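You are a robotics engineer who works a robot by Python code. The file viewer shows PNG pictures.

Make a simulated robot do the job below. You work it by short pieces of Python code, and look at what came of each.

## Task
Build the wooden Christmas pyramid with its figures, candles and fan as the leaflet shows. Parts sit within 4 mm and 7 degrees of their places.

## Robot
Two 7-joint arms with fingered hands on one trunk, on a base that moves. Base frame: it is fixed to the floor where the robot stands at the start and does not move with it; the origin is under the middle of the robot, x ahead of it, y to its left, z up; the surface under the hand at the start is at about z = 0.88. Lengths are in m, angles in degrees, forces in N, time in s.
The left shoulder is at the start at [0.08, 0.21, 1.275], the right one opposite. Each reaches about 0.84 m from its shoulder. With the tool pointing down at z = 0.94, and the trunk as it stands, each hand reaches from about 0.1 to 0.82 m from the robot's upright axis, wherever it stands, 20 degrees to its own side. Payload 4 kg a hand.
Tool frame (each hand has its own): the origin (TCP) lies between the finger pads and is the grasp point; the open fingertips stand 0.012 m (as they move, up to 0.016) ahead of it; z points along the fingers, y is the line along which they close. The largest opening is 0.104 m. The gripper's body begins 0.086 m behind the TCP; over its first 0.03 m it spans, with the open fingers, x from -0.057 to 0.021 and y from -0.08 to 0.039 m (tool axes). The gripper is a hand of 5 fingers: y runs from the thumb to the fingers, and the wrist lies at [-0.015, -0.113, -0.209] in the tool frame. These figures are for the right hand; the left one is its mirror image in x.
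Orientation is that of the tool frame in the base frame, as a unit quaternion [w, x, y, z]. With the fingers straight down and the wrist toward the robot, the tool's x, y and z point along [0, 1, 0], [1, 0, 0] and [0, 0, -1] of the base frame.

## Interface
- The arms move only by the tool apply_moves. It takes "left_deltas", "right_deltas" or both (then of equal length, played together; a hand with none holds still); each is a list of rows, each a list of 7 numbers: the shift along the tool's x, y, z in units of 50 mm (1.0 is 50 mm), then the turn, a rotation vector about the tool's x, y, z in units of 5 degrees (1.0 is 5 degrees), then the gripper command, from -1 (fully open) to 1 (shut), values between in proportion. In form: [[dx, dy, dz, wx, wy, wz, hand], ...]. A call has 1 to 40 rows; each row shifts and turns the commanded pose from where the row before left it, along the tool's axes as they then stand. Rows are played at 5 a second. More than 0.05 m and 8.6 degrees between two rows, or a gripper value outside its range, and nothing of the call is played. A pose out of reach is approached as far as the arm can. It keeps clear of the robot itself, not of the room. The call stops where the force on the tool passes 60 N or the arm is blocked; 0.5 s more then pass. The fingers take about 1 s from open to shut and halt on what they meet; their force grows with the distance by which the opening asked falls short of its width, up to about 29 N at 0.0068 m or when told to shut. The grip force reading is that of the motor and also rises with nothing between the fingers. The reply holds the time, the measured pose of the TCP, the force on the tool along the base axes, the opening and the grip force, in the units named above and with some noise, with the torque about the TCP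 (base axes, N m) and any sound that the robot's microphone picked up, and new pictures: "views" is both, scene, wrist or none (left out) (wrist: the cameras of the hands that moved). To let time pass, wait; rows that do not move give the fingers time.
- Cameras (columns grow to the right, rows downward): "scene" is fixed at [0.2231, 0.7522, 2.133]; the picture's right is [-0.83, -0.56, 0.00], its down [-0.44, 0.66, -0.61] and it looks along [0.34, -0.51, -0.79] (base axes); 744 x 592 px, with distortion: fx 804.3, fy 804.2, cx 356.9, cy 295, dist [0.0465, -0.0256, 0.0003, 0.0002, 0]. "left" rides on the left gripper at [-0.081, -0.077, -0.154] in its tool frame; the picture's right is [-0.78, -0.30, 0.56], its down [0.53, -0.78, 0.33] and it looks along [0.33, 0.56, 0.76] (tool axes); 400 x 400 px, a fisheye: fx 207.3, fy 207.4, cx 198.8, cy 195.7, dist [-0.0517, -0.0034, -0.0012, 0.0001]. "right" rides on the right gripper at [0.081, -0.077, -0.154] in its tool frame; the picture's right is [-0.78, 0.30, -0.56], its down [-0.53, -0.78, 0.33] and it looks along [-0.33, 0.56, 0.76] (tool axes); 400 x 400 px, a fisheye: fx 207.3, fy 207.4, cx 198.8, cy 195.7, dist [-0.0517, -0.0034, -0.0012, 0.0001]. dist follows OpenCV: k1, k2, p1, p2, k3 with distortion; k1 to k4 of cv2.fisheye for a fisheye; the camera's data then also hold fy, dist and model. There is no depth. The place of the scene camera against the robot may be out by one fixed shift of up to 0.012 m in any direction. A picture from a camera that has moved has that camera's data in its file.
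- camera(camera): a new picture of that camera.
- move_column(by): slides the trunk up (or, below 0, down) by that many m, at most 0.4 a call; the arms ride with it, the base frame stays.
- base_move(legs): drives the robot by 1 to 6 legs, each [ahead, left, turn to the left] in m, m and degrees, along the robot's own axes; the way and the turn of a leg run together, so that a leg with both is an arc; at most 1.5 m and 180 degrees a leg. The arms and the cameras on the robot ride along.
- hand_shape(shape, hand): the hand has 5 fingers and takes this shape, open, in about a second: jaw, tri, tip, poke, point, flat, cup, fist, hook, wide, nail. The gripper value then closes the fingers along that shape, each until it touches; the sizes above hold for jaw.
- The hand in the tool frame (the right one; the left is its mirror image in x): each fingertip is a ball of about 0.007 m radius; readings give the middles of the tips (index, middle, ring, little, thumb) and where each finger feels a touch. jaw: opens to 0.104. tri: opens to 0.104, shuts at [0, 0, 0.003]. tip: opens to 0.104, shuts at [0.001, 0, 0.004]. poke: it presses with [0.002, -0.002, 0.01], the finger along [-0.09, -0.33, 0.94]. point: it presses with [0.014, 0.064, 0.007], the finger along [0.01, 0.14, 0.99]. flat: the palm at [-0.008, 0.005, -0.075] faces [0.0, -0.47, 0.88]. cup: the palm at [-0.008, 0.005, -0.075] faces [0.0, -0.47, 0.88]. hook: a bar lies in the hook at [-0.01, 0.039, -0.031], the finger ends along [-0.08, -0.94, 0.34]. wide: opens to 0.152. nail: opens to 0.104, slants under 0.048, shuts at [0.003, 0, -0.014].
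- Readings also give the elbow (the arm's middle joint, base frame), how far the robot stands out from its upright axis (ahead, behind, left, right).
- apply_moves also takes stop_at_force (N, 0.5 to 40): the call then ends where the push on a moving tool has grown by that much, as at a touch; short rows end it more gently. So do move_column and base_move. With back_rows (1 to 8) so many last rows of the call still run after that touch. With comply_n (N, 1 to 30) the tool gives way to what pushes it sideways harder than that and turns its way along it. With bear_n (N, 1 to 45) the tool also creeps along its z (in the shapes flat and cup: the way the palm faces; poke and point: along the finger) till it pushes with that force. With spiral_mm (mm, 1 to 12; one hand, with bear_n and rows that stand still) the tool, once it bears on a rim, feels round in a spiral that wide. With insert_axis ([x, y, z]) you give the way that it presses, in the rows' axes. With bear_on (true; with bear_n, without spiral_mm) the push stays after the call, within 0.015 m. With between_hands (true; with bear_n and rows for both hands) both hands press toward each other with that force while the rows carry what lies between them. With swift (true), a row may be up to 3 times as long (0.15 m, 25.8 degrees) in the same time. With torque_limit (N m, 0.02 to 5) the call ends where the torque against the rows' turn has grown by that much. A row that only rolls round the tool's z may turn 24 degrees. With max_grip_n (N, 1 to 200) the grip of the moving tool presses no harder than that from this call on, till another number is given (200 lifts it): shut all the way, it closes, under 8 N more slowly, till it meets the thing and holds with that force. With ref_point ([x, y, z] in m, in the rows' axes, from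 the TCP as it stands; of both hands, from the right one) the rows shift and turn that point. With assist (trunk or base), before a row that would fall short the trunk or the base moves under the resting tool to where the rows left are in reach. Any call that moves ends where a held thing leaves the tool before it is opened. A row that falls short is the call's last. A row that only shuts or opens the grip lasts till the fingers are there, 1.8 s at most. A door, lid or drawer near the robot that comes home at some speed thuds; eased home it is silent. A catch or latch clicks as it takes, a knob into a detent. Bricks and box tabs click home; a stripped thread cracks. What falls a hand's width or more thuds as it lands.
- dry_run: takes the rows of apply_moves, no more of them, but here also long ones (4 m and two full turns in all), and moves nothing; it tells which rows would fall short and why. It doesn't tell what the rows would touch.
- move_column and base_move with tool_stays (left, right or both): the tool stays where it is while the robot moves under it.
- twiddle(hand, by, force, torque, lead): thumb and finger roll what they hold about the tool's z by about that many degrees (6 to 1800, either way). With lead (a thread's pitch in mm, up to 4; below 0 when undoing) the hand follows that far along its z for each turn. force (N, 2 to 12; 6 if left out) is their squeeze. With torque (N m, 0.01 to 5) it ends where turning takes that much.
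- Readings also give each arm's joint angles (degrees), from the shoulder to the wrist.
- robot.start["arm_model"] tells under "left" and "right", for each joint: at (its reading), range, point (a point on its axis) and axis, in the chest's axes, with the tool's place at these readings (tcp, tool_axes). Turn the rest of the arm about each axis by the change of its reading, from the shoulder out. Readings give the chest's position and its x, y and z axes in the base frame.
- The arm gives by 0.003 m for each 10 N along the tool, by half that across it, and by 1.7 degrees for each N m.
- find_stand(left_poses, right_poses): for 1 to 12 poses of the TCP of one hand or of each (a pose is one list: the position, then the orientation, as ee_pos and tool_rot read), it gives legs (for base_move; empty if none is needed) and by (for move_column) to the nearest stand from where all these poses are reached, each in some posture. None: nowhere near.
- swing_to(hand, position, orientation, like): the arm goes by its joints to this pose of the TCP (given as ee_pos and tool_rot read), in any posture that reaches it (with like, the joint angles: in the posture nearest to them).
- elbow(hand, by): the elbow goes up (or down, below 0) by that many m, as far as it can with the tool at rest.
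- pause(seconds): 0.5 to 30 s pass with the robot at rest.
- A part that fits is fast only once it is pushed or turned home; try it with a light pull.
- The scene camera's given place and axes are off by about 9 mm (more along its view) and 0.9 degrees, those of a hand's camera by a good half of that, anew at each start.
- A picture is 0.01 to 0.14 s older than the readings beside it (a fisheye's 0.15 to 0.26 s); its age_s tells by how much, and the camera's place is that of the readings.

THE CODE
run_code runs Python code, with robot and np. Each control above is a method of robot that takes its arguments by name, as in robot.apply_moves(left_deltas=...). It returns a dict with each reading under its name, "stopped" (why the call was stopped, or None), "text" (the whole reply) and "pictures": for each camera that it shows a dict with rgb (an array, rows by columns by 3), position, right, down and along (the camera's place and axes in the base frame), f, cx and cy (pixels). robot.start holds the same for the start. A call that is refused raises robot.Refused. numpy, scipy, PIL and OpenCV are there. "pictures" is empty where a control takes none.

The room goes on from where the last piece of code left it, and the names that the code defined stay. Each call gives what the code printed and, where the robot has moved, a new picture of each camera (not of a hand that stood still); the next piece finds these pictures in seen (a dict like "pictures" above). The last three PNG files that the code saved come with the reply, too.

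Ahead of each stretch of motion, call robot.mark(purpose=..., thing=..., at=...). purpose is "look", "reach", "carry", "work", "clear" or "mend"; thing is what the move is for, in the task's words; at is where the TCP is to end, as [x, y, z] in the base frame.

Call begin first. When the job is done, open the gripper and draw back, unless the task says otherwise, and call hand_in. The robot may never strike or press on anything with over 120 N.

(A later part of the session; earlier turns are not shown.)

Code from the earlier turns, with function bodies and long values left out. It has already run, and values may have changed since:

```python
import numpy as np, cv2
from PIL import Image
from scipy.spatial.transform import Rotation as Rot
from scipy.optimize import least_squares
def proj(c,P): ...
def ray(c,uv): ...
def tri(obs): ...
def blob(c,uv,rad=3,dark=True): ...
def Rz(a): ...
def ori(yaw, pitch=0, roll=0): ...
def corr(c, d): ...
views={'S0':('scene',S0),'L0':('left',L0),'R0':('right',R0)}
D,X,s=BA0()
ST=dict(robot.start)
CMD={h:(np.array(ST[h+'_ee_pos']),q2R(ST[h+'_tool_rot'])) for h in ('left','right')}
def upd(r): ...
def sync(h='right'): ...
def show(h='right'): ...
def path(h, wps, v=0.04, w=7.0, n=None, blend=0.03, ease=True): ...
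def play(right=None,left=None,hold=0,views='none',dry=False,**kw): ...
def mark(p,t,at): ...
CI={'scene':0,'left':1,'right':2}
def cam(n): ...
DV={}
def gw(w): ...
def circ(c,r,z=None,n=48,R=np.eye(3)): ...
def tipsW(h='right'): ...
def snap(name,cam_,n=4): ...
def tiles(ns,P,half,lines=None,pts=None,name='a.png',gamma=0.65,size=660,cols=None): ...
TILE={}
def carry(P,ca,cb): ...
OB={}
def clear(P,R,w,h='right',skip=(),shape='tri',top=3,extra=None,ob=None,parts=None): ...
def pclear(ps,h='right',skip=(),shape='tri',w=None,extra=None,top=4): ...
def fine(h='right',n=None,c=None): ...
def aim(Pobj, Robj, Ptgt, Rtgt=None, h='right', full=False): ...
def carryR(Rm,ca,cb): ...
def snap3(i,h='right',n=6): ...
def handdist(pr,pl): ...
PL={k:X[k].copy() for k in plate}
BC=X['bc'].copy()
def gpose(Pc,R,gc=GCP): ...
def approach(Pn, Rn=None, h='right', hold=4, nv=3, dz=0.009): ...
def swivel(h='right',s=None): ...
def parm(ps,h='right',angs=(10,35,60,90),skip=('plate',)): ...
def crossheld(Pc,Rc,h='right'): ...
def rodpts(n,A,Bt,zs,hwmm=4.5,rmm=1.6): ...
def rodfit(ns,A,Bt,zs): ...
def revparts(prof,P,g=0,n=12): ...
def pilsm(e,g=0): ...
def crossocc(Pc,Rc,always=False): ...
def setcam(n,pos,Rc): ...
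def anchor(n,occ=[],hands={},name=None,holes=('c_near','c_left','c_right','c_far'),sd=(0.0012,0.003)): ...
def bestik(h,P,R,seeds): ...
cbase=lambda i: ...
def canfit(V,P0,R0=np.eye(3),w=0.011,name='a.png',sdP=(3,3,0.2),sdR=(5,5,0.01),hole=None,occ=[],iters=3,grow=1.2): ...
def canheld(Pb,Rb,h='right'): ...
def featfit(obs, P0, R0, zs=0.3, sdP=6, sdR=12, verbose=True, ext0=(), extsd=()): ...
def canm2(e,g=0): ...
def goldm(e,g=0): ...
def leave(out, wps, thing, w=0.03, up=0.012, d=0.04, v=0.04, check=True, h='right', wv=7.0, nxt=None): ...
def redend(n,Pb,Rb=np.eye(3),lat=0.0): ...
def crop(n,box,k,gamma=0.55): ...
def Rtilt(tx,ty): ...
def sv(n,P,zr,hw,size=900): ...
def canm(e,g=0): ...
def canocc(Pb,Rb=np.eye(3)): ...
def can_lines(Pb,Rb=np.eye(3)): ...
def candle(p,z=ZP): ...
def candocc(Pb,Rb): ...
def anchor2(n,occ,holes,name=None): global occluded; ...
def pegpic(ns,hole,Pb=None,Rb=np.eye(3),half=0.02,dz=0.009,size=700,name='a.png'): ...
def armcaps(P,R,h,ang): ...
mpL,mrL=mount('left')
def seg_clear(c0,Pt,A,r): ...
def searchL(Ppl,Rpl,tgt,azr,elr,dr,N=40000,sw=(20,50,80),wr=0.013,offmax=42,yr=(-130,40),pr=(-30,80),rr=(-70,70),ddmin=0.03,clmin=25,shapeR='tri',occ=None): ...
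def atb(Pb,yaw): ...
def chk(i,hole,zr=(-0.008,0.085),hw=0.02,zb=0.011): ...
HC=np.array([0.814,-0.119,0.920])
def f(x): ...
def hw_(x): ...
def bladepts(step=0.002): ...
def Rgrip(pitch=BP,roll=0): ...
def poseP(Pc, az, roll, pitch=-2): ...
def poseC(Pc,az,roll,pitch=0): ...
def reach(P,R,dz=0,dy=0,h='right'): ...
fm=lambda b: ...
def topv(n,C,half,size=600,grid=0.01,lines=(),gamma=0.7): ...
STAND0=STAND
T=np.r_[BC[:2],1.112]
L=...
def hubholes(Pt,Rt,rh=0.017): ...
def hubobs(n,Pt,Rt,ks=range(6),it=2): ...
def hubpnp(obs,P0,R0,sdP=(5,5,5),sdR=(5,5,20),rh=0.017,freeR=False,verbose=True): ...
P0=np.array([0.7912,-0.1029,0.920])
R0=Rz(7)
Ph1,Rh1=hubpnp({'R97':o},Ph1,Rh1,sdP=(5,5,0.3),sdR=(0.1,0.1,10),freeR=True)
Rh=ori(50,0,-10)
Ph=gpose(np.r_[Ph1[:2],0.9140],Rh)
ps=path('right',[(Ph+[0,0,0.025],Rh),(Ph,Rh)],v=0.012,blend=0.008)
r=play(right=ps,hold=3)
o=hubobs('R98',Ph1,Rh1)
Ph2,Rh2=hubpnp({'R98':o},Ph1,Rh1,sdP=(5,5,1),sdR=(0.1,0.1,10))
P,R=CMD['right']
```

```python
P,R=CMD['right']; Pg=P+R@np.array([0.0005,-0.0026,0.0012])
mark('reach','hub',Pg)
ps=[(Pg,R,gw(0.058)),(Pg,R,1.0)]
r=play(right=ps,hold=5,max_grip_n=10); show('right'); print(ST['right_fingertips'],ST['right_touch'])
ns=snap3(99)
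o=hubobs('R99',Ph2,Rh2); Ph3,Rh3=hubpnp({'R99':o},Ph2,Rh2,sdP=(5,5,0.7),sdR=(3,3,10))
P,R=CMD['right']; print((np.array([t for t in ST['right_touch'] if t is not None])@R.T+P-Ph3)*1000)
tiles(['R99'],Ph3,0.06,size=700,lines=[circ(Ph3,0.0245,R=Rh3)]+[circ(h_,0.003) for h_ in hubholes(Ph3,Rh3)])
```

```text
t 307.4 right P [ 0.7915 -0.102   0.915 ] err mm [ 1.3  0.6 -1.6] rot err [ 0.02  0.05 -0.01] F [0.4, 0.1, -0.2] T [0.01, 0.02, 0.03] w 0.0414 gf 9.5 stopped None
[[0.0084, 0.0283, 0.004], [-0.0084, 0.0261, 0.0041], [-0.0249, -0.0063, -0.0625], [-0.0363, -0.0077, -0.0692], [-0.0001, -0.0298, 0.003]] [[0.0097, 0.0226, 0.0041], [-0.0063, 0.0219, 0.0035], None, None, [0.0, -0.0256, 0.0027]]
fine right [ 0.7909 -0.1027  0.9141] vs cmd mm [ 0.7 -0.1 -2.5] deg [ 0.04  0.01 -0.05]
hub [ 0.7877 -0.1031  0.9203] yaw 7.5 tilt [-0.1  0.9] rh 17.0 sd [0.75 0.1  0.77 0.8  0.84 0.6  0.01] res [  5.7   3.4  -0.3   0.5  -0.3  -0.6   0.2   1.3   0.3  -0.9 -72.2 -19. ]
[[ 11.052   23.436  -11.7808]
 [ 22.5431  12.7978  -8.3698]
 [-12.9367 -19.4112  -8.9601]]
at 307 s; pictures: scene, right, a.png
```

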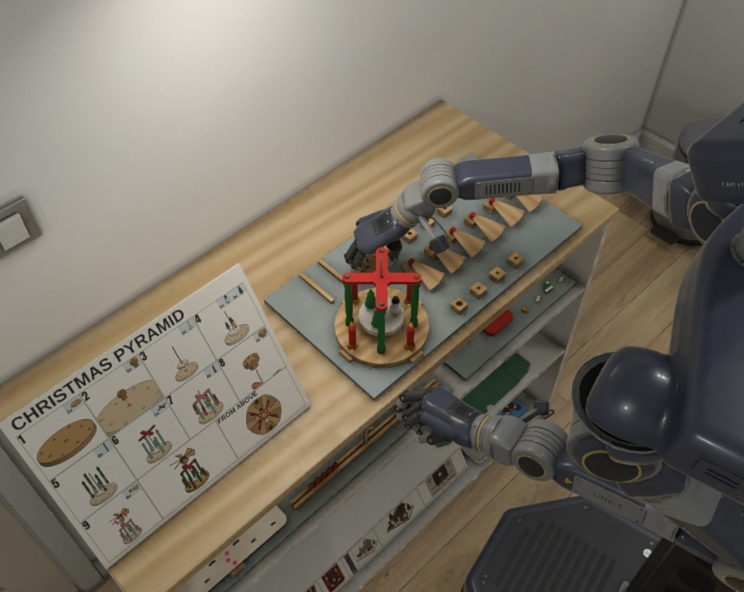

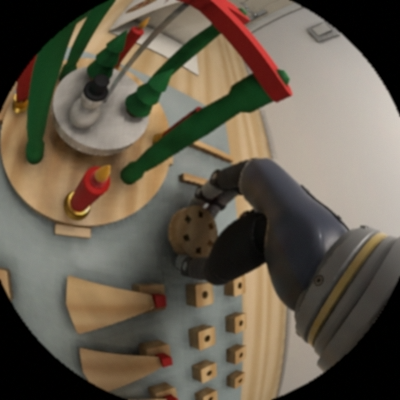

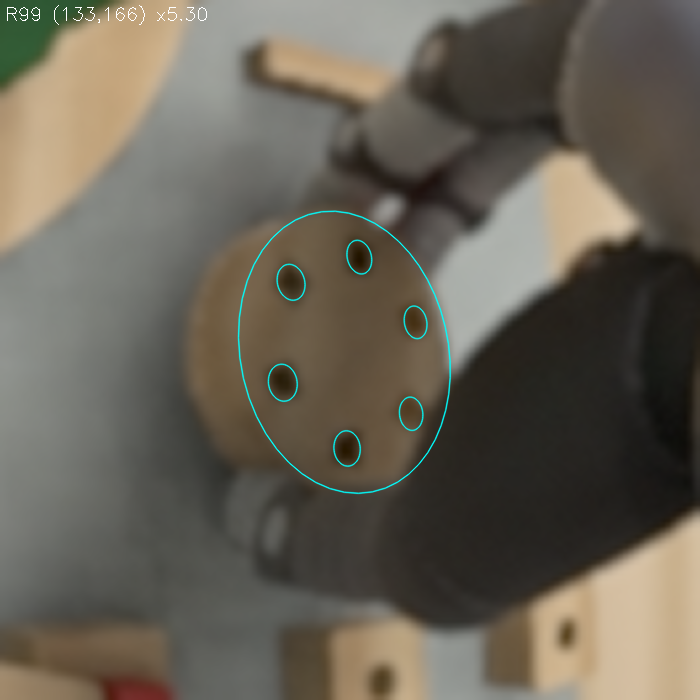

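```python
P,R=CMD['right']; hubT=(R.T@(Ph3-P),R.T@Rh3); cA=cam('R99')
OB.pop('hub',None)
mark('carry','hub',np.r_[BC[:2],1.105])
r=upd(robot.move_column(by=0.08)); sync('right'); sync('left'); show('right'); show('left'); print(ST['chest position'],r['stopped'])
STAND=(STAND0[0],0,0,STAND0[3]+0.08)
fine('right'); fine('left')
P,R=CMD['right']
def athub(Pt,yaw):
    Rn=Rz(yaw)@hubT[1].T; return np.array(Pt)-Rn@hubT[0],Rn
hubex=(np.array([hubT[0]+hubT[1]@np.array([a,b,z]) for z,rr_ in ((-0.0075,0.017),(-0.0225,0.006)) for a,b in rr_*np.array([[1,0],[-1,0],[0,1],[0,-1],[.7,.7],[-.7,.7],[.7,-.7],[-.7,-.7]])]),np.full(16,0.0078))
Pt=np.r_[BC[:2],1.142]
ps=path('right',[athub([0.785,-0.095,1.12],10),athub([0.735,-0.025,1.165],15),athub(Pt+[0,0,0.015],17.4),athub(Pt,17.4)],v=0.03,blend=0.03)
azL,elL,dL=114.7,15.5,0.25
RLp=ori(-33,32.3,-22); PLp=T+dL*np.array([np.cos(np.radians(azL))*np.cos(np.radians(elL)),np.sin(np.radians(azL))*np.cos(np.radians(elL)),np.sin(np.radians(elL))])-RLp@mpL
pl=path('left',[(np.array([0.62,0.2,1.07]),ori(-24,30,0)),(PLp,RLp)],n=max(len(ps),14))
print(len(ps),len(pl),PLp,pclear(ps,extra=hubex,w=0.042),pclear(pl,'left'),min(handdist(ps,pl)))
print(play(right=ps,left=pl,dry=True))
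```

```text
t 308.9 right P [ 0.7909 -0.1024  0.9939] err mm [0. 0. 0.] rot err [0. 0. 0.] F [-0.1, 0.3, 0.0] T [0.0, 0.0, 0.0] w 0.0414 gf 10.0 stopped None
t 308.9 left P [0.5311 0.1727 1.0218] err mm [0. 0. 0.] rot err [0. 0. 0.] F [0.7, 0.3, -0.2] T [-0.03, -0.03, -0.01] w 0.0365 gf 0.1 stopped None
[0.1635, -0.0005, 1.3582] None
fine right [ 0.7901 -0.103   0.9946] vs cmd mm [-0.8 -0.6  0.7] deg [-0.07  0.   -0.04]
fine left [0.5303 0.1719 1.0221] vs cmd mm [-0.8 -0.8  0.3] deg [0.06 0.07 0.02]
12 14 [0.7432 0.1539 1.0733] [(11.7, 'spindle', 'held', 11), (41.6, 'cross', 'held', 2), (44.3, 'p_fr', 'held', 2), (58.1, 'c_far', 'index', 0)] [(41.0, 'leaflet', 'little', 13), (88.8, 'cross', 'index', 13), (93.3, 'p_fl', 'index', 13), (99.7, 'p_nl', 'index', 10)] 92
every row is in reach
left fingertips at the last pose, as now bent (base frame): [[0.755, 0.133, 1.087], [0.768, 0.145, 1.081], [0.743, 0.205, 1.106], [0.748, 0.217, 1.107], [0.725, 0.163, 1.058]]
right fingertips at the last pose, as now bent (base frame): [[0.712, 0.037, 1.131], [0.726, 0.026, 1.134], [0.714, -0.003, 1.205], [0.723, -0.009, 1.212], [0.69, -0.018, 1.133]]
at 309 s; pictures: scene, right, left
```

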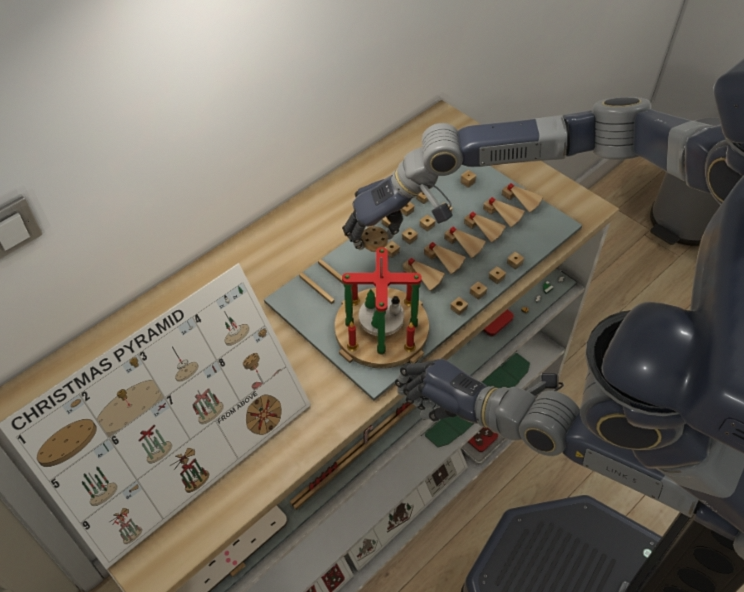

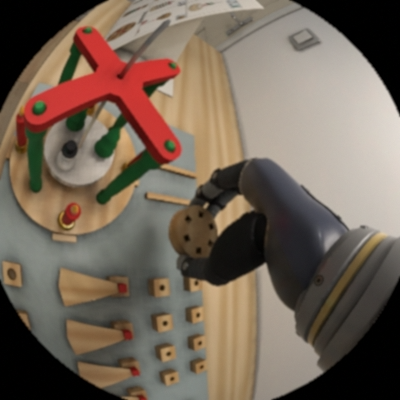

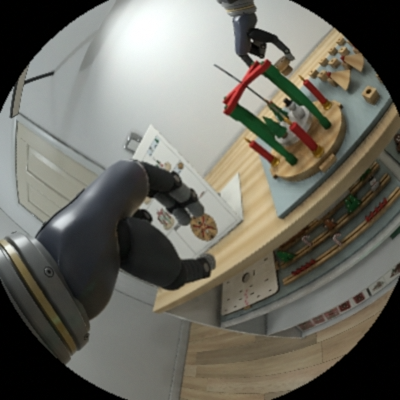

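```python
snap('R100','right',6); snap('L100','left',6); snap('S100','scene',6)
ps=path('right',[athub([0.785,-0.095,1.12],10),athub([0.735,-0.025,1.165],15),athub(Pt+[0,0,0.015],17.4),athub(Pt,17.4)],n=16,blend=0.03)
pl=path('left',[(np.array([0.62,0.2,1.07]),ori(-24,30,0)),(PLp,RLp)],n=16)
mark('carry','hub',athub(np.r_[BC[:2],1.112],17.4)[0])
r=play(right=ps,left=pl,hold=5); show('right'); show('left'); print(ST['left_elbow'],ST['left_joint angles'],ST['right_joint angles'])
ns=snap3(101); fine('left','L101')
tiles(['R101','L101'],np.r_[BC[:2],1.10],0.075,size=800,lines=[circ(Pt,0.0245),circ(Pt-[0,0,0.03],0.013),np.array([np.r_[BC[:2],1.043],np.r_[BC[:2],1.097]])])
```

```text
t 314.0 right P [0.7041 0.008  1.137 ] err mm [-0.5  0.5  1.2] rot err [-0.24  0.08  0.01] F [0.2, -0.7, -0.5] T [0.0, 0.01, 0.01] w 0.0415 gf 10.0 stopped None
t 314.0 left P [0.7436 0.1526 1.075 ] err mm [ 0.4 -1.3  1.7] rot err [ 0.02  0.05 -0.32] F [0.3, -0.2, -0.5] T [0.02, 0.01, 0.0] w 0.0365 gf 0.0 stopped None
[0.3882, 0.1665, 1.0988] [-10.9, 33.7, 46.0, 76.7, 47.9, -89.4, -59.4] [24.2, 76.7, -78.5, 87.7, 66.6, -62.9, -0.7]
fine right [0.7043 0.0079 1.1374] vs cmd mm [-0.4  0.5  1.6] deg [-0.27  0.04  0.08]
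fine left [0.7436 0.1516 1.0753] vs cmd mm [ 0.4 -2.2  2.1] deg [ 0.04  0.02 -0.34]
at 314 s; pictures: scene, right, left, a.png
```

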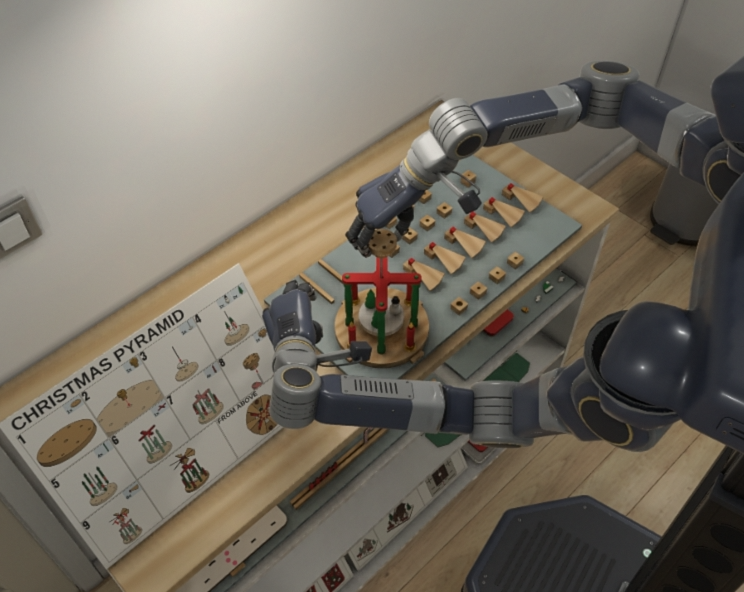

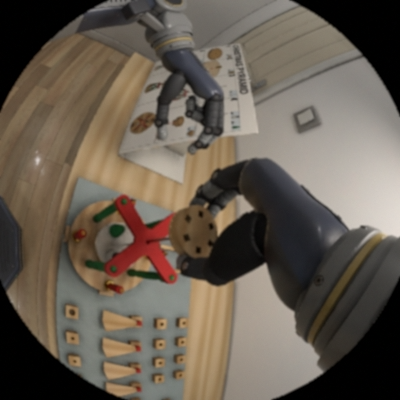

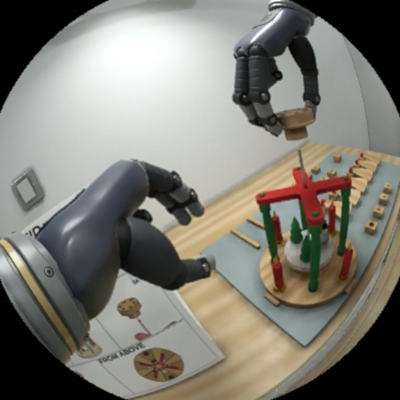

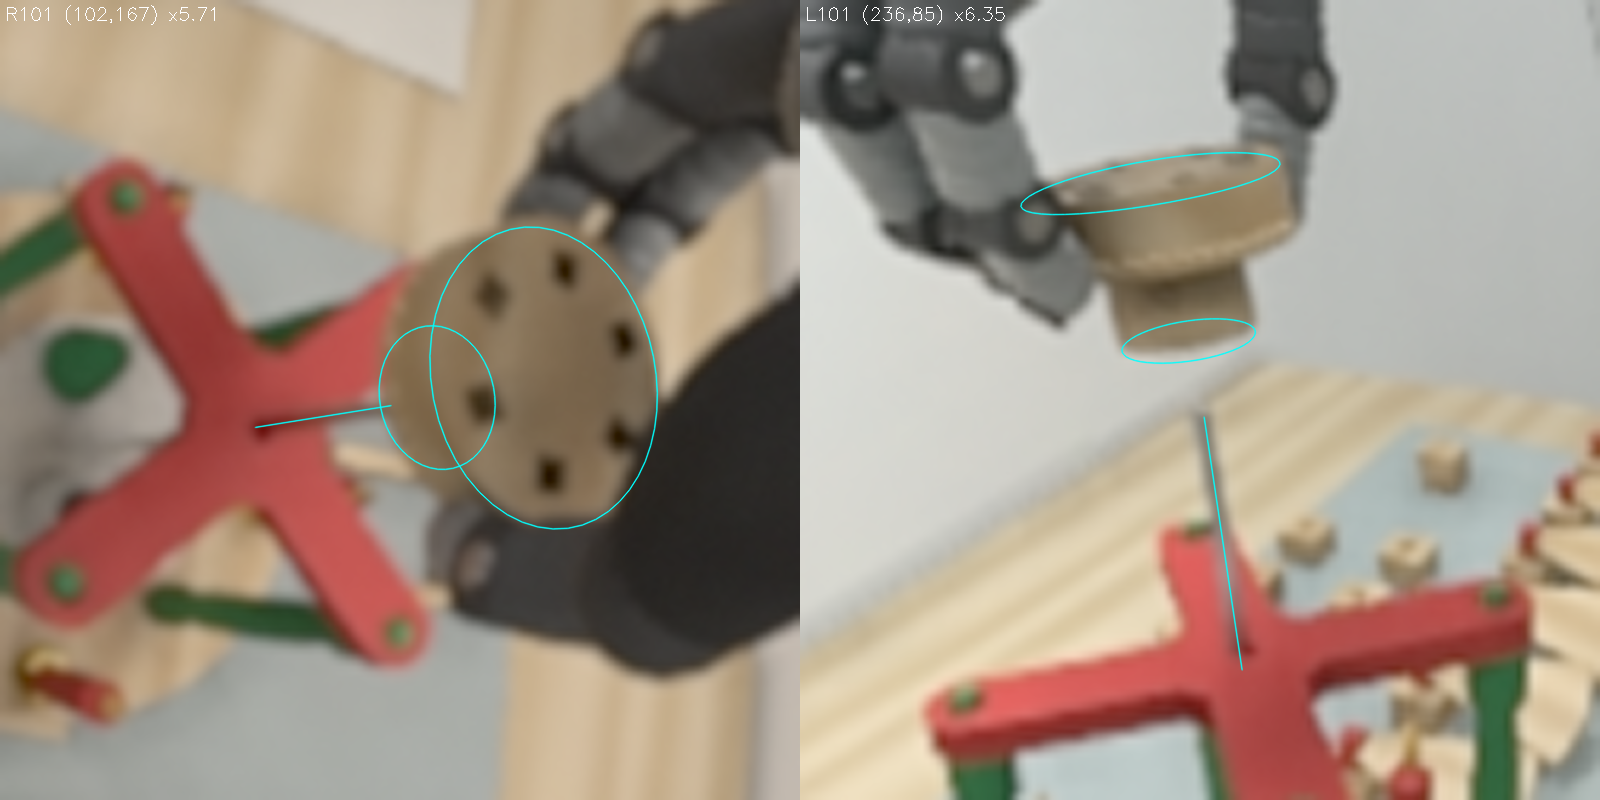

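```python
def gdot(c,uv,rad):
    I=c['f32']; g=(I[...,1]-I[...,0]); uv=np.array(uv,float)
    for it in range(4):
        x0,y0=int(round(uv[0])),int(round(uv[1])); R_=int(np.ceil(rad))+2
        ys,xs=np.mgrid[y0-R_:y0+R_+1,x0-R_:x0+R_+1]; p=g[y0-R_:y0+R_+1,x0-R_:x0+R_+1]; d=np.hypot(xs-uv[0],ys-uv[1])
        bg=np.percentile(p[(d>rad)&(d<=rad+1.5)],35); w=p-bg; w=np.clip(w-0.4*w[d<=rad].max(),0,None)*(d<=rad)
        uv=np.array([(w*xs).sum(),(w*ys).sum()])/w.sum()
    return uv
PK4=('p_fl','p_nl','p_nr','p_fr'); DOT={k:np.r_[PL[k][:2],1.0445] for k in PK4}
def dotanchor(n,keys=PK4,prior=(0.0015,0.003),verbose=True):
    DV.pop(n,None); h,c0=views[n]; base=corr(c0,D[CI[h]]); c=base
    for it in range(2):
        us_=np.array([gdot(c,proj(c,DOT[k])[0],max(2.3,0.0042*c['f']/np.linalg.norm(c['position']-DOT[k]))) for k in keys]); Pw=np.array([DOT[k] for k in keys])
        f=lambda d:np.r_[((proj(corr(base,d),Pw)-us_)/0.2).ravel(),d[:3]/prior[0],d[3:]/prior[1]]
        s=least_squares(f,np.zeros(6),loss='soft_l1',x_scale=1e-3); c=corr(base,s.x)
    DV[n]=s.x; e=proj(c,Pw)-us_
    if verbose: print(n,'dots dv',(s.x*1000).round(1),'res',e.round(2).tolist())
    return us_
for n in ('R100','R101','S100'): dotanchor(n,PK4 if n!='R101' else ('p_nl','p_nr','p_fr'))
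dotanchor('L101')
tiles(['R101','L101'],np.r_[BC[:2],1.06],0.085,size=700,lines=[circ(DOT[k],0.003) for k in PK4],name='b.png')
Image.fromarray(np.hstack([sv(n,np.r_[BC[:2],1.0],(0.035,0.165),0.035) for n in ('R101','L101','R100','L100')])).save('a.png')
```

```text
R100 dots dv [ -0.7  -2.6  -1.6 -12.8  -1.8  -3.7] res [[-0.44, 0.08], [0.1, 0.13], [-0.15, -0.11], [0.25, -0.02]]
R101 dots dv [-0.9 -1.  -1.3 -0.6  0.2  1.6] res [[0.06, 0.05], [-0.29, -0.11], [0.12, 0.06]]
S100 dots dv [ 0.1  0.3 -0.3 -0.5  0.4  1.7] res [[0.02, -0.04], [-0.08, 0.04], [0.13, 0.19], [-0.06, -0.19]]
L101 dots dv [ -0.    0.8   0.2 -13.4  -1.2   4.7] res [[-0.01, -0.06], [0.0, -0.24], [0.86, 0.15], [-1.33, 0.39]]
at 314 s; pictures: b.png, a.png
```

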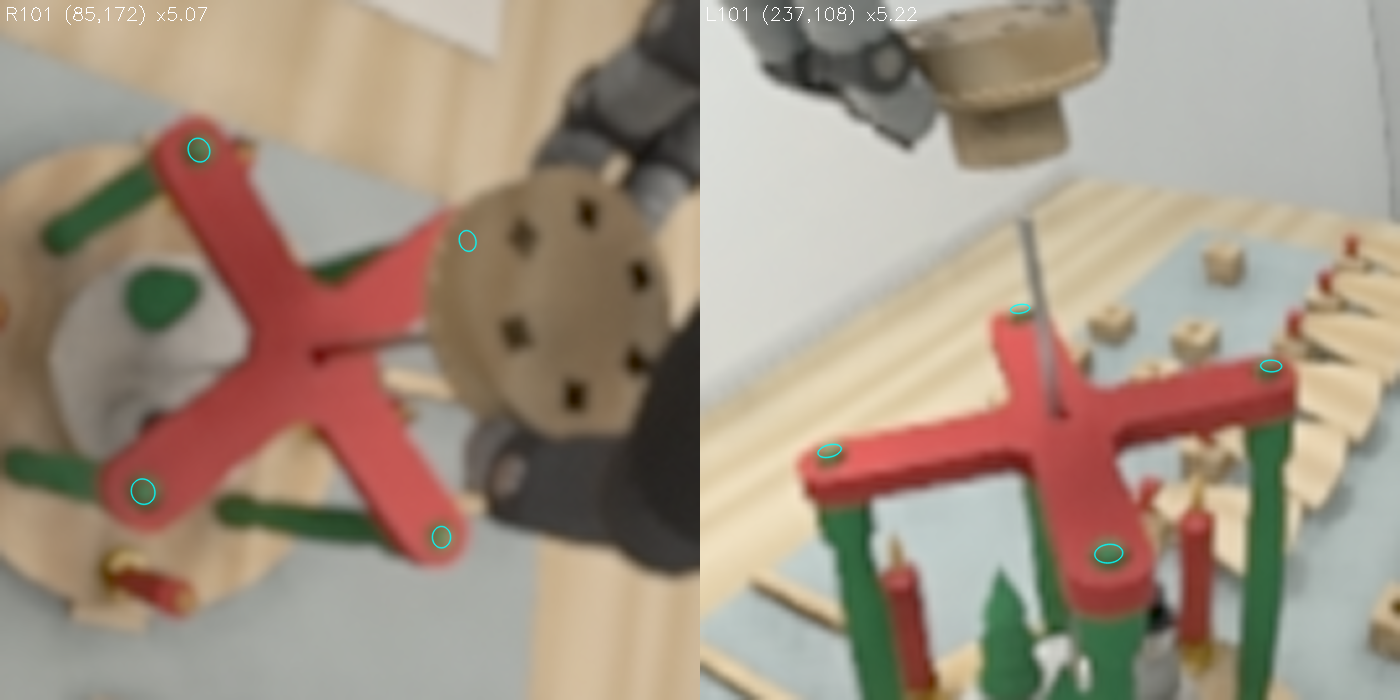

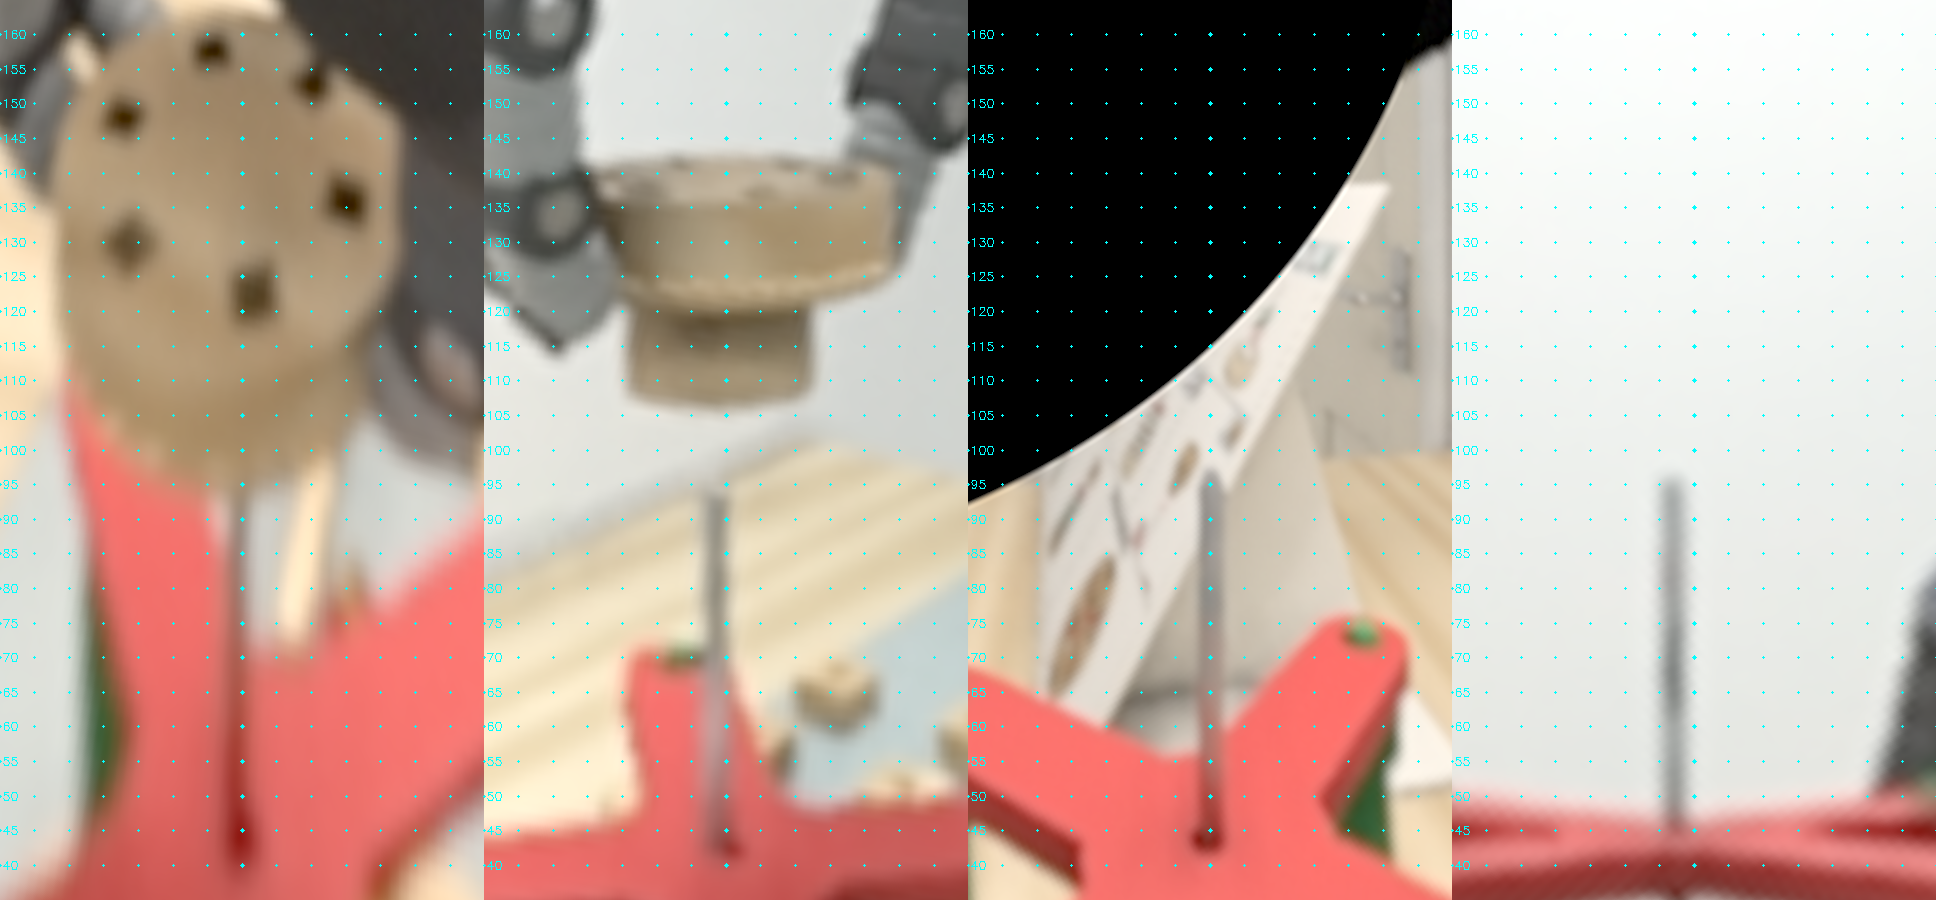

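```python
ob={}
for n in ('R100','R101','L101','S100'):
    ks=PK4 if n!='R101' else ('p_nl','p_nr','p_fr'); us=dotanchor(n,ks,verbose=False); ob[n]=dict(zip(ks,us)); DV.pop(n)
for k in PK4: print(k,(tri([(cam(n),ob[n][k]) for n in ob if k in ob[n]])[0]-DOT[k]).round(4), tri([(cam(n),ob[n][k]) for n in ob if k in ob[n]])[1])
tiles(['R101','L101'],np.r_[BC[:2],1.122],0.04,size=900,gamma=0.6)
```

```text
p_fl [ 0.0006 -0.0014  0.0021] [array([ 0.2, -0.6]), array([-0.4,  1.5]), array([ 0.6, -1. ])]
p_nl [ 0.0007 -0.0015  0.0014] [array([ 0.2, -0.6]), array([0. , 0.2]), array([-0.5,  1.4]), array([ 0.5, -0.6])]
p_nr [ 0.0014 -0.0016  0.0019] [array([ 0.1, -2.6]), array([0.2, 0.7]), array([-0.1,  1.6]), array([ 0.4, -0.8])]
p_fr [-0.0012 -0.001   0.0034] [array([ 0.3, -2.9]), array([0.1, 0.7]), array([-1. ,  1.6]), array([ 1.3, -0.9])]
at 314 s; pictures: a.png
```

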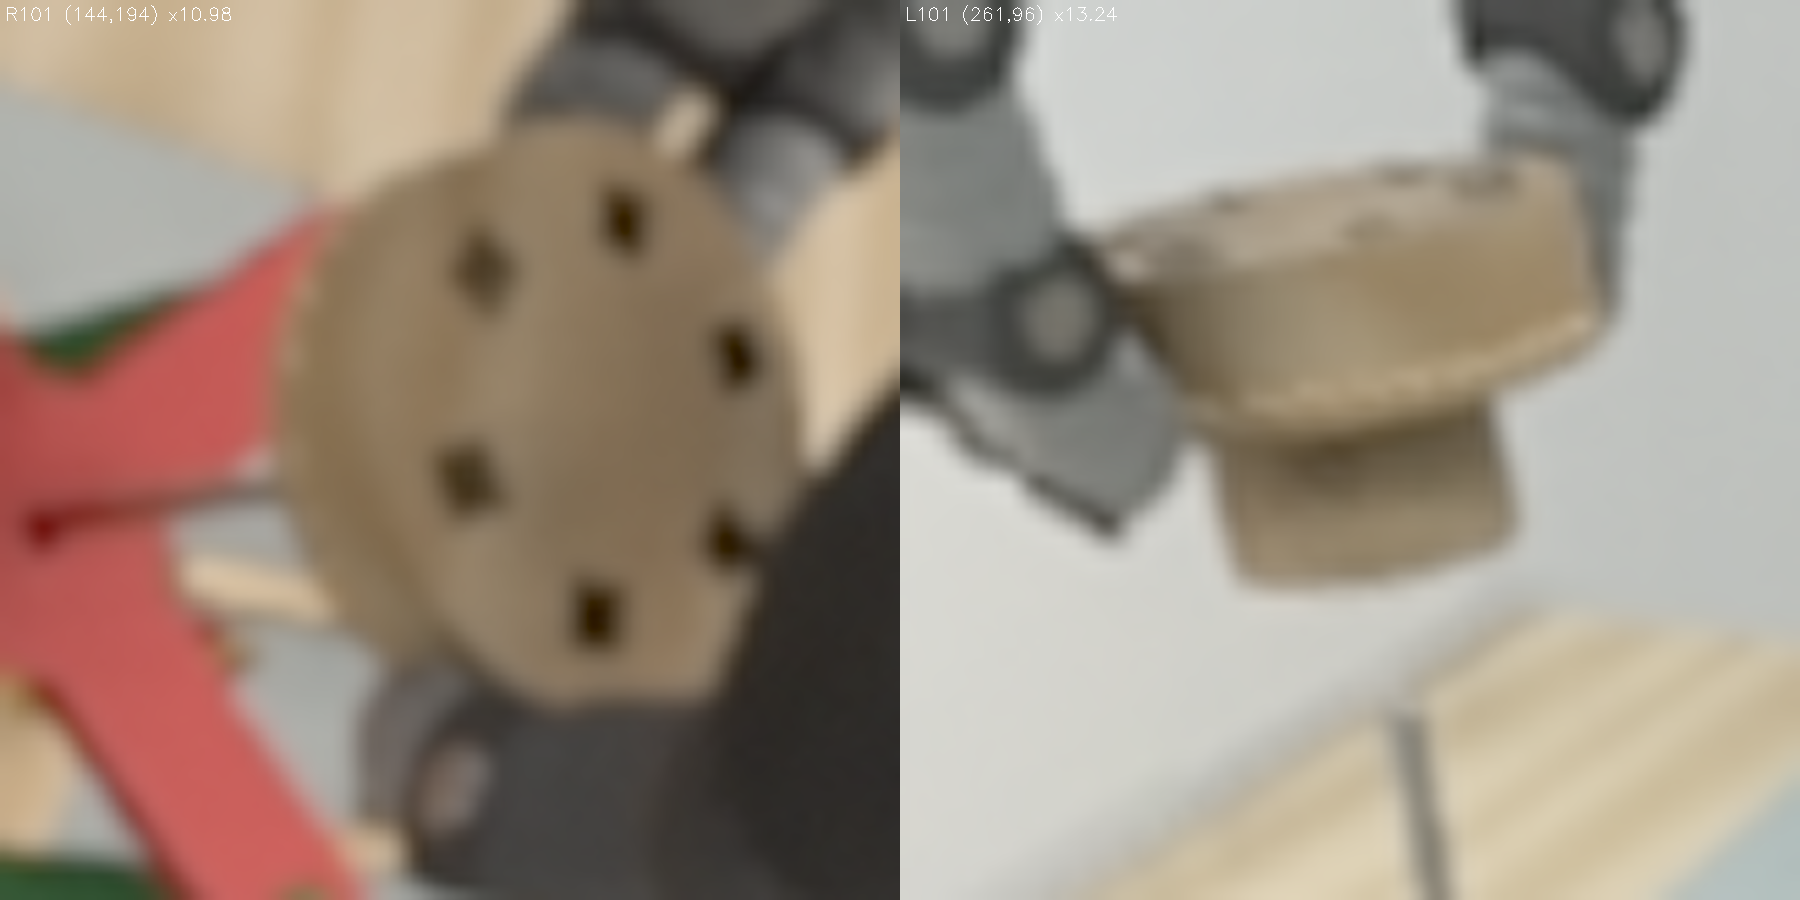

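```python
def feat6(obs,P0,R0,sdP=(6,6,6),sdR=(10,10,15),ext0=(),extsd=(),verbose=True,tag='feat'):
    def un(x): return P0+x[:3]*1e-3,Rot.from_rotvec(np.radians(x[3:6])).as_matrix()@R0
    rays=[(cam(o[0])['position'],ray(cam(o[0]),o[2])) for o in obs]; th=np.linspace(0,2*np.pi,720)
    def f(x):
        P,R=un(x); a=R[:,2]; r=[]; e=np.array(ext0)+x[6:]*1e-3
        for (n,kind,uv,par,sg),(c0,d) in zip(obs,rays):
            par=par(e) if callable(par) else par
            if kind=='ring':
                C=P+a*par[1]; Q=C+par[0]*(np.outer(np.cos(th),R[:,0])+np.outer(np.sin(th),R[:,1]))
                if len(par)>2: Q=Q[((Q-C)@d)*par[2]>=-0.002]
                H=c0+d*((C-c0)@a)/(d@a); r.append(np.sign(np.linalg.norm(H-C)-par[0])*np.linalg.norm(np.cross(Q-c0,d),axis=1).min()*1e3/sg)
            elif kind=='side': nn=np.cross(d,a); r.append((abs((P-c0)@nn)/np.linalg.norm(nn)-par)*1e3/sg)
            elif kind=='line':
                A_,B_=P+R@par[0],P+R@par[1]; nn=np.cross(d,B_-A_); r.append(((A_-c0)@nn)/np.linalg.norm(nn)*1e3/sg)
            else:
                Q=P+(a*par if np.isscalar(par) else R@par); v=Q-c0; v=v-d*(v@d); u1=np.cross(d,[0,0,1]); u1/=np.linalg.norm(u1); r+=[v@u1*1e3/sg,v@np.cross(d,u1)*1e3/sg]
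        return np.r_[r,x[:3]/np.array(sdP),x[3:6]/np.array(sdR),x[6:]/np.array(extsd)]
    nx=6+len(ext0)
    s=least_squares(f,np.zeros(nx),jac=lambda x:np.stack([(f(x+0.05*e_)-f(x-0.05*e_))/0.1 for e_ in np.eye(nx)],1),loss='soft_l1'); P,R=un(s.x)
    if verbose: print(tag,P.round(4),'shift',s.x[:3].round(2),'yaw',round(np.degrees(np.arctan2(R[1,0],R[0,0])),1),'tilt',np.degrees(np.arcsin(R[:2,2])).round(2),'ext',(np.array(ext0)*1e3+s.x[6:]).round(2),'sd',np.sqrt(np.diag(np.linalg.inv(s.jac.T@s.jac))).round(2),'res',s.fun[:-nx].round(1))
    return P,R,np.array(ext0)+s.x[6:]*1e-3
PRI=(0.0025,0.003)
dotanchor('R100',prior=PRI); dotanchor('R101',('p_nl','p_nr','p_fr'),prior=PRI); dotanchor('L101',('p_fl','p_nl','p_nr'),prior=PRI); dotanchor('S100',prior=PRI)
tR,tL=TILE['R101'],TILE['L101']
HL=hubholes(np.zeros(3),np.eye(3)); Pq,Rq=np.r_[BC[:2],1.140],Rz(17.4)
def holeobs(n,uvs,Pq,Rq,sg,ref=True):
    c=cam(n); U_=proj(c,hubholes(Pq,Rq)); out=[]
    for u in uvs:
        if ref: u=blob(c,u,2.6)
        out.append((n,'pt',u,HL[np.linalg.norm(U_-u,axis=1).argmin()]-[0,0,0.0003],sg))
    return out
obs=holeobs('R101',[tR(*p) for p in ((622,218),(735,356),(595,615),(467,483),(484,268))],Pq,Rq,0.2)+holeobs('R101',[tR(727,542)],Pq,Rq,0.5,False)
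obs+=[('L101','side',tL(*p),lambda e:e[0],0.3) for p in ((312,460),(335,560),(590,415),(615,510))]+[('L101','ring',tL(*p),lambda e:(e[0],e[1],-1),0.3) for p in ((370,592),(450,591),(550,568),(600,547))]
obs+=[('L101','side',tL(*p),lambda e:e[2],0.3) for p in ((676,200),(704,300))]+[('L101','ring',tL(*p),lambda e:(e[2],e[3],-1),0.3) for p in ((400,444),(600,392),(690,352))]+[('L101','ring',tL(*p),lambda e:(e[2],0,-1),0.5) for p in ((300,280),(500,244),(620,208))]
obs+=[('R101','ring',tR(*p),lambda e:(e[2],e[3],-1),0.4) for p in ((272,430),(300,290),(320,600))]+[('R101','ring',tR(*p),lambda e:(e[2],0,1),0.4) for p in ((800,420),(770,290),(690,160))]
Pq,Rq,eh=feat6(obs,Pq,Rq,ext0=(0.013,-0.030,0.024,-0.015),extsd=(1,1,1,1))
A_,B_=rodfit(['R101','L101','R100'],np.r_[BC[:2],0.91],np.r_[BC[:2],1.094],np.arange(1.055,1.091,0.003))
print('boss bottom - rod tip',((Pq+Rq[:,2]*eh[1]-B_)*1000).round(2))
```

```text
R100 dots dv [ -0.8  -2.7  -1.7 -13.3  -1.4  -3.8] res [[-0.46, 0.07], [0.1, 0.11], [-0.12, -0.09], [0.24, -0.01]]
R101 dots dv [-1.  -1.2 -1.4 -0.9  0.8  1.4] res [[0.08, 0.07], [-0.26, -0.11], [0.1, 0.04]]
L101 dots dv [-0.9  3.3 -0.7 -2.4  1.   3.4] res [[-0.07, 0.11], [-0.09, -0.7], [0.41, 0.22]]
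S100 dots dv [ 0.1  0.6 -0.8 -0.3  0.4  1.7] res [[0.03, -0.03], [-0.08, 0.03], [0.12, 0.19], [-0.06, -0.18]]
feat [0.7019 0.0084 1.1417] shift [0.3  2.01 1.69] yaw 16.5 tilt [0.72 1.79] ext [ 13.12 -31.41  25.45 -14.6 ] sd [0.28 0.16 0.41 0.86 0.74 0.65 0.18 0.42 0.36 0.51] res [ 0.4  2.9  0.6  1.8 -3.3 -0.5 -3.6 -0.   1.1  0.6  0.1  0.3 -1.   0.1 -0.2  0.7  0.7 -0.3 -0.6  0.5  0.5  1.4  0.6 -0.4  1.2  1.4  1.9  2.6 -2.2 -3.6 -0.7
 -2.3 -0.9  2.6]
R101 5 res px -0.18 width mm 4.2
L101 6 res px 0.08 width mm 3.6
R100 4 res px 0.0 width mm 3.4
tip-BC [  0.49   1.29 187.79]
boss bottom - rod tip [-0.58 -0.27 16.3 ]
at 314 s; pictures: none, as the robot has not moved
```

```python
cA=cam('R101'); Pb_=Pq+Rq[:,2]*eh[1]
Pn,Rn=aim(Pb_,Rq,B_+[0,0,0.004],Rz(17.4)); print((Pn-CMD['right'][0])*1000)
mark('carry','hub',Pn-[0,0,0.018])
r=approach(Pn,Rn,dz=0.007)
ns=snap3(102)
dotanchor('R102',('p_nl','p_nr','p_fr'),prior=PRI); dotanchor('L102',('p_fl','p_nl','p_nr'),prior=PRI)
Pq2=carry(Pq,cA,cam('R102')); Rq2=carryR(Rq,cA,cam('R102')); print(((Pq2+Rq2[:,2]*eh[1]-B_)*1000).round(2),np.degrees(Rq2[:2,2]))
def hublines(P_,R_): return [circ(P_,eh[2],R=R_),circ(P_+R_[:,2]*eh[3],eh[2],R=R_),circ(P_+R_[:,2]*eh[1],eh[0],R=R_)]+[circ(h_,0.0025,R=R_) for h_ in hubholes(P_,R_)]
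tiles(['R102','L102'],np.r_[BC[:2],1.105],0.045,size=900,gamma=0.6,lines=hublines(Pq2,Rq2)+[np.array([A_+(B_-A_)*0.72,A_+(B_-A_)*0.8]),np.array([A_+(B_-A_)*0.99,B_])],name='b.png')
Image.fromarray(np.hstack([sv(n,np.r_[B_[:2],1.0],(0.04,0.15),0.035) for n in ('R102','L102')])).save('a.png')
```

```text
[  0.2481  -0.5403 -12.2648]
t 315.9 right P [0.7037 0.008  1.1248] err mm [-0.8  0.6 -0.4] rot err [ 0.08 -0.1  -0.12] F [0.0, -0.3, -0.9] T [0.01, 0.03, 0.01] w 0.0415 gf 10.2 stopped None
fine right [0.7039 0.0081 1.1251] vs cmd mm [-0.6  0.7 -0.1] deg [ 0.12 -0.09 -0.17]
R102 dots dv [-0.6 -0.8 -0.7 -1.8  1.3  2.3] res [[0.1, 0.07], [-0.21, -0.16], [0.08, 0.09]]
L102 dots dv [-0.   3.1 -0.4 -3.1  1.6  1.9] res [[-0.03, 0.19], [-0.12, -0.89], [0.42, 0.13]]
[0.35 0.39 3.65] [-0.1016 -0.1275]
at 316 s; pictures: scene, right, b.png, a.png
```

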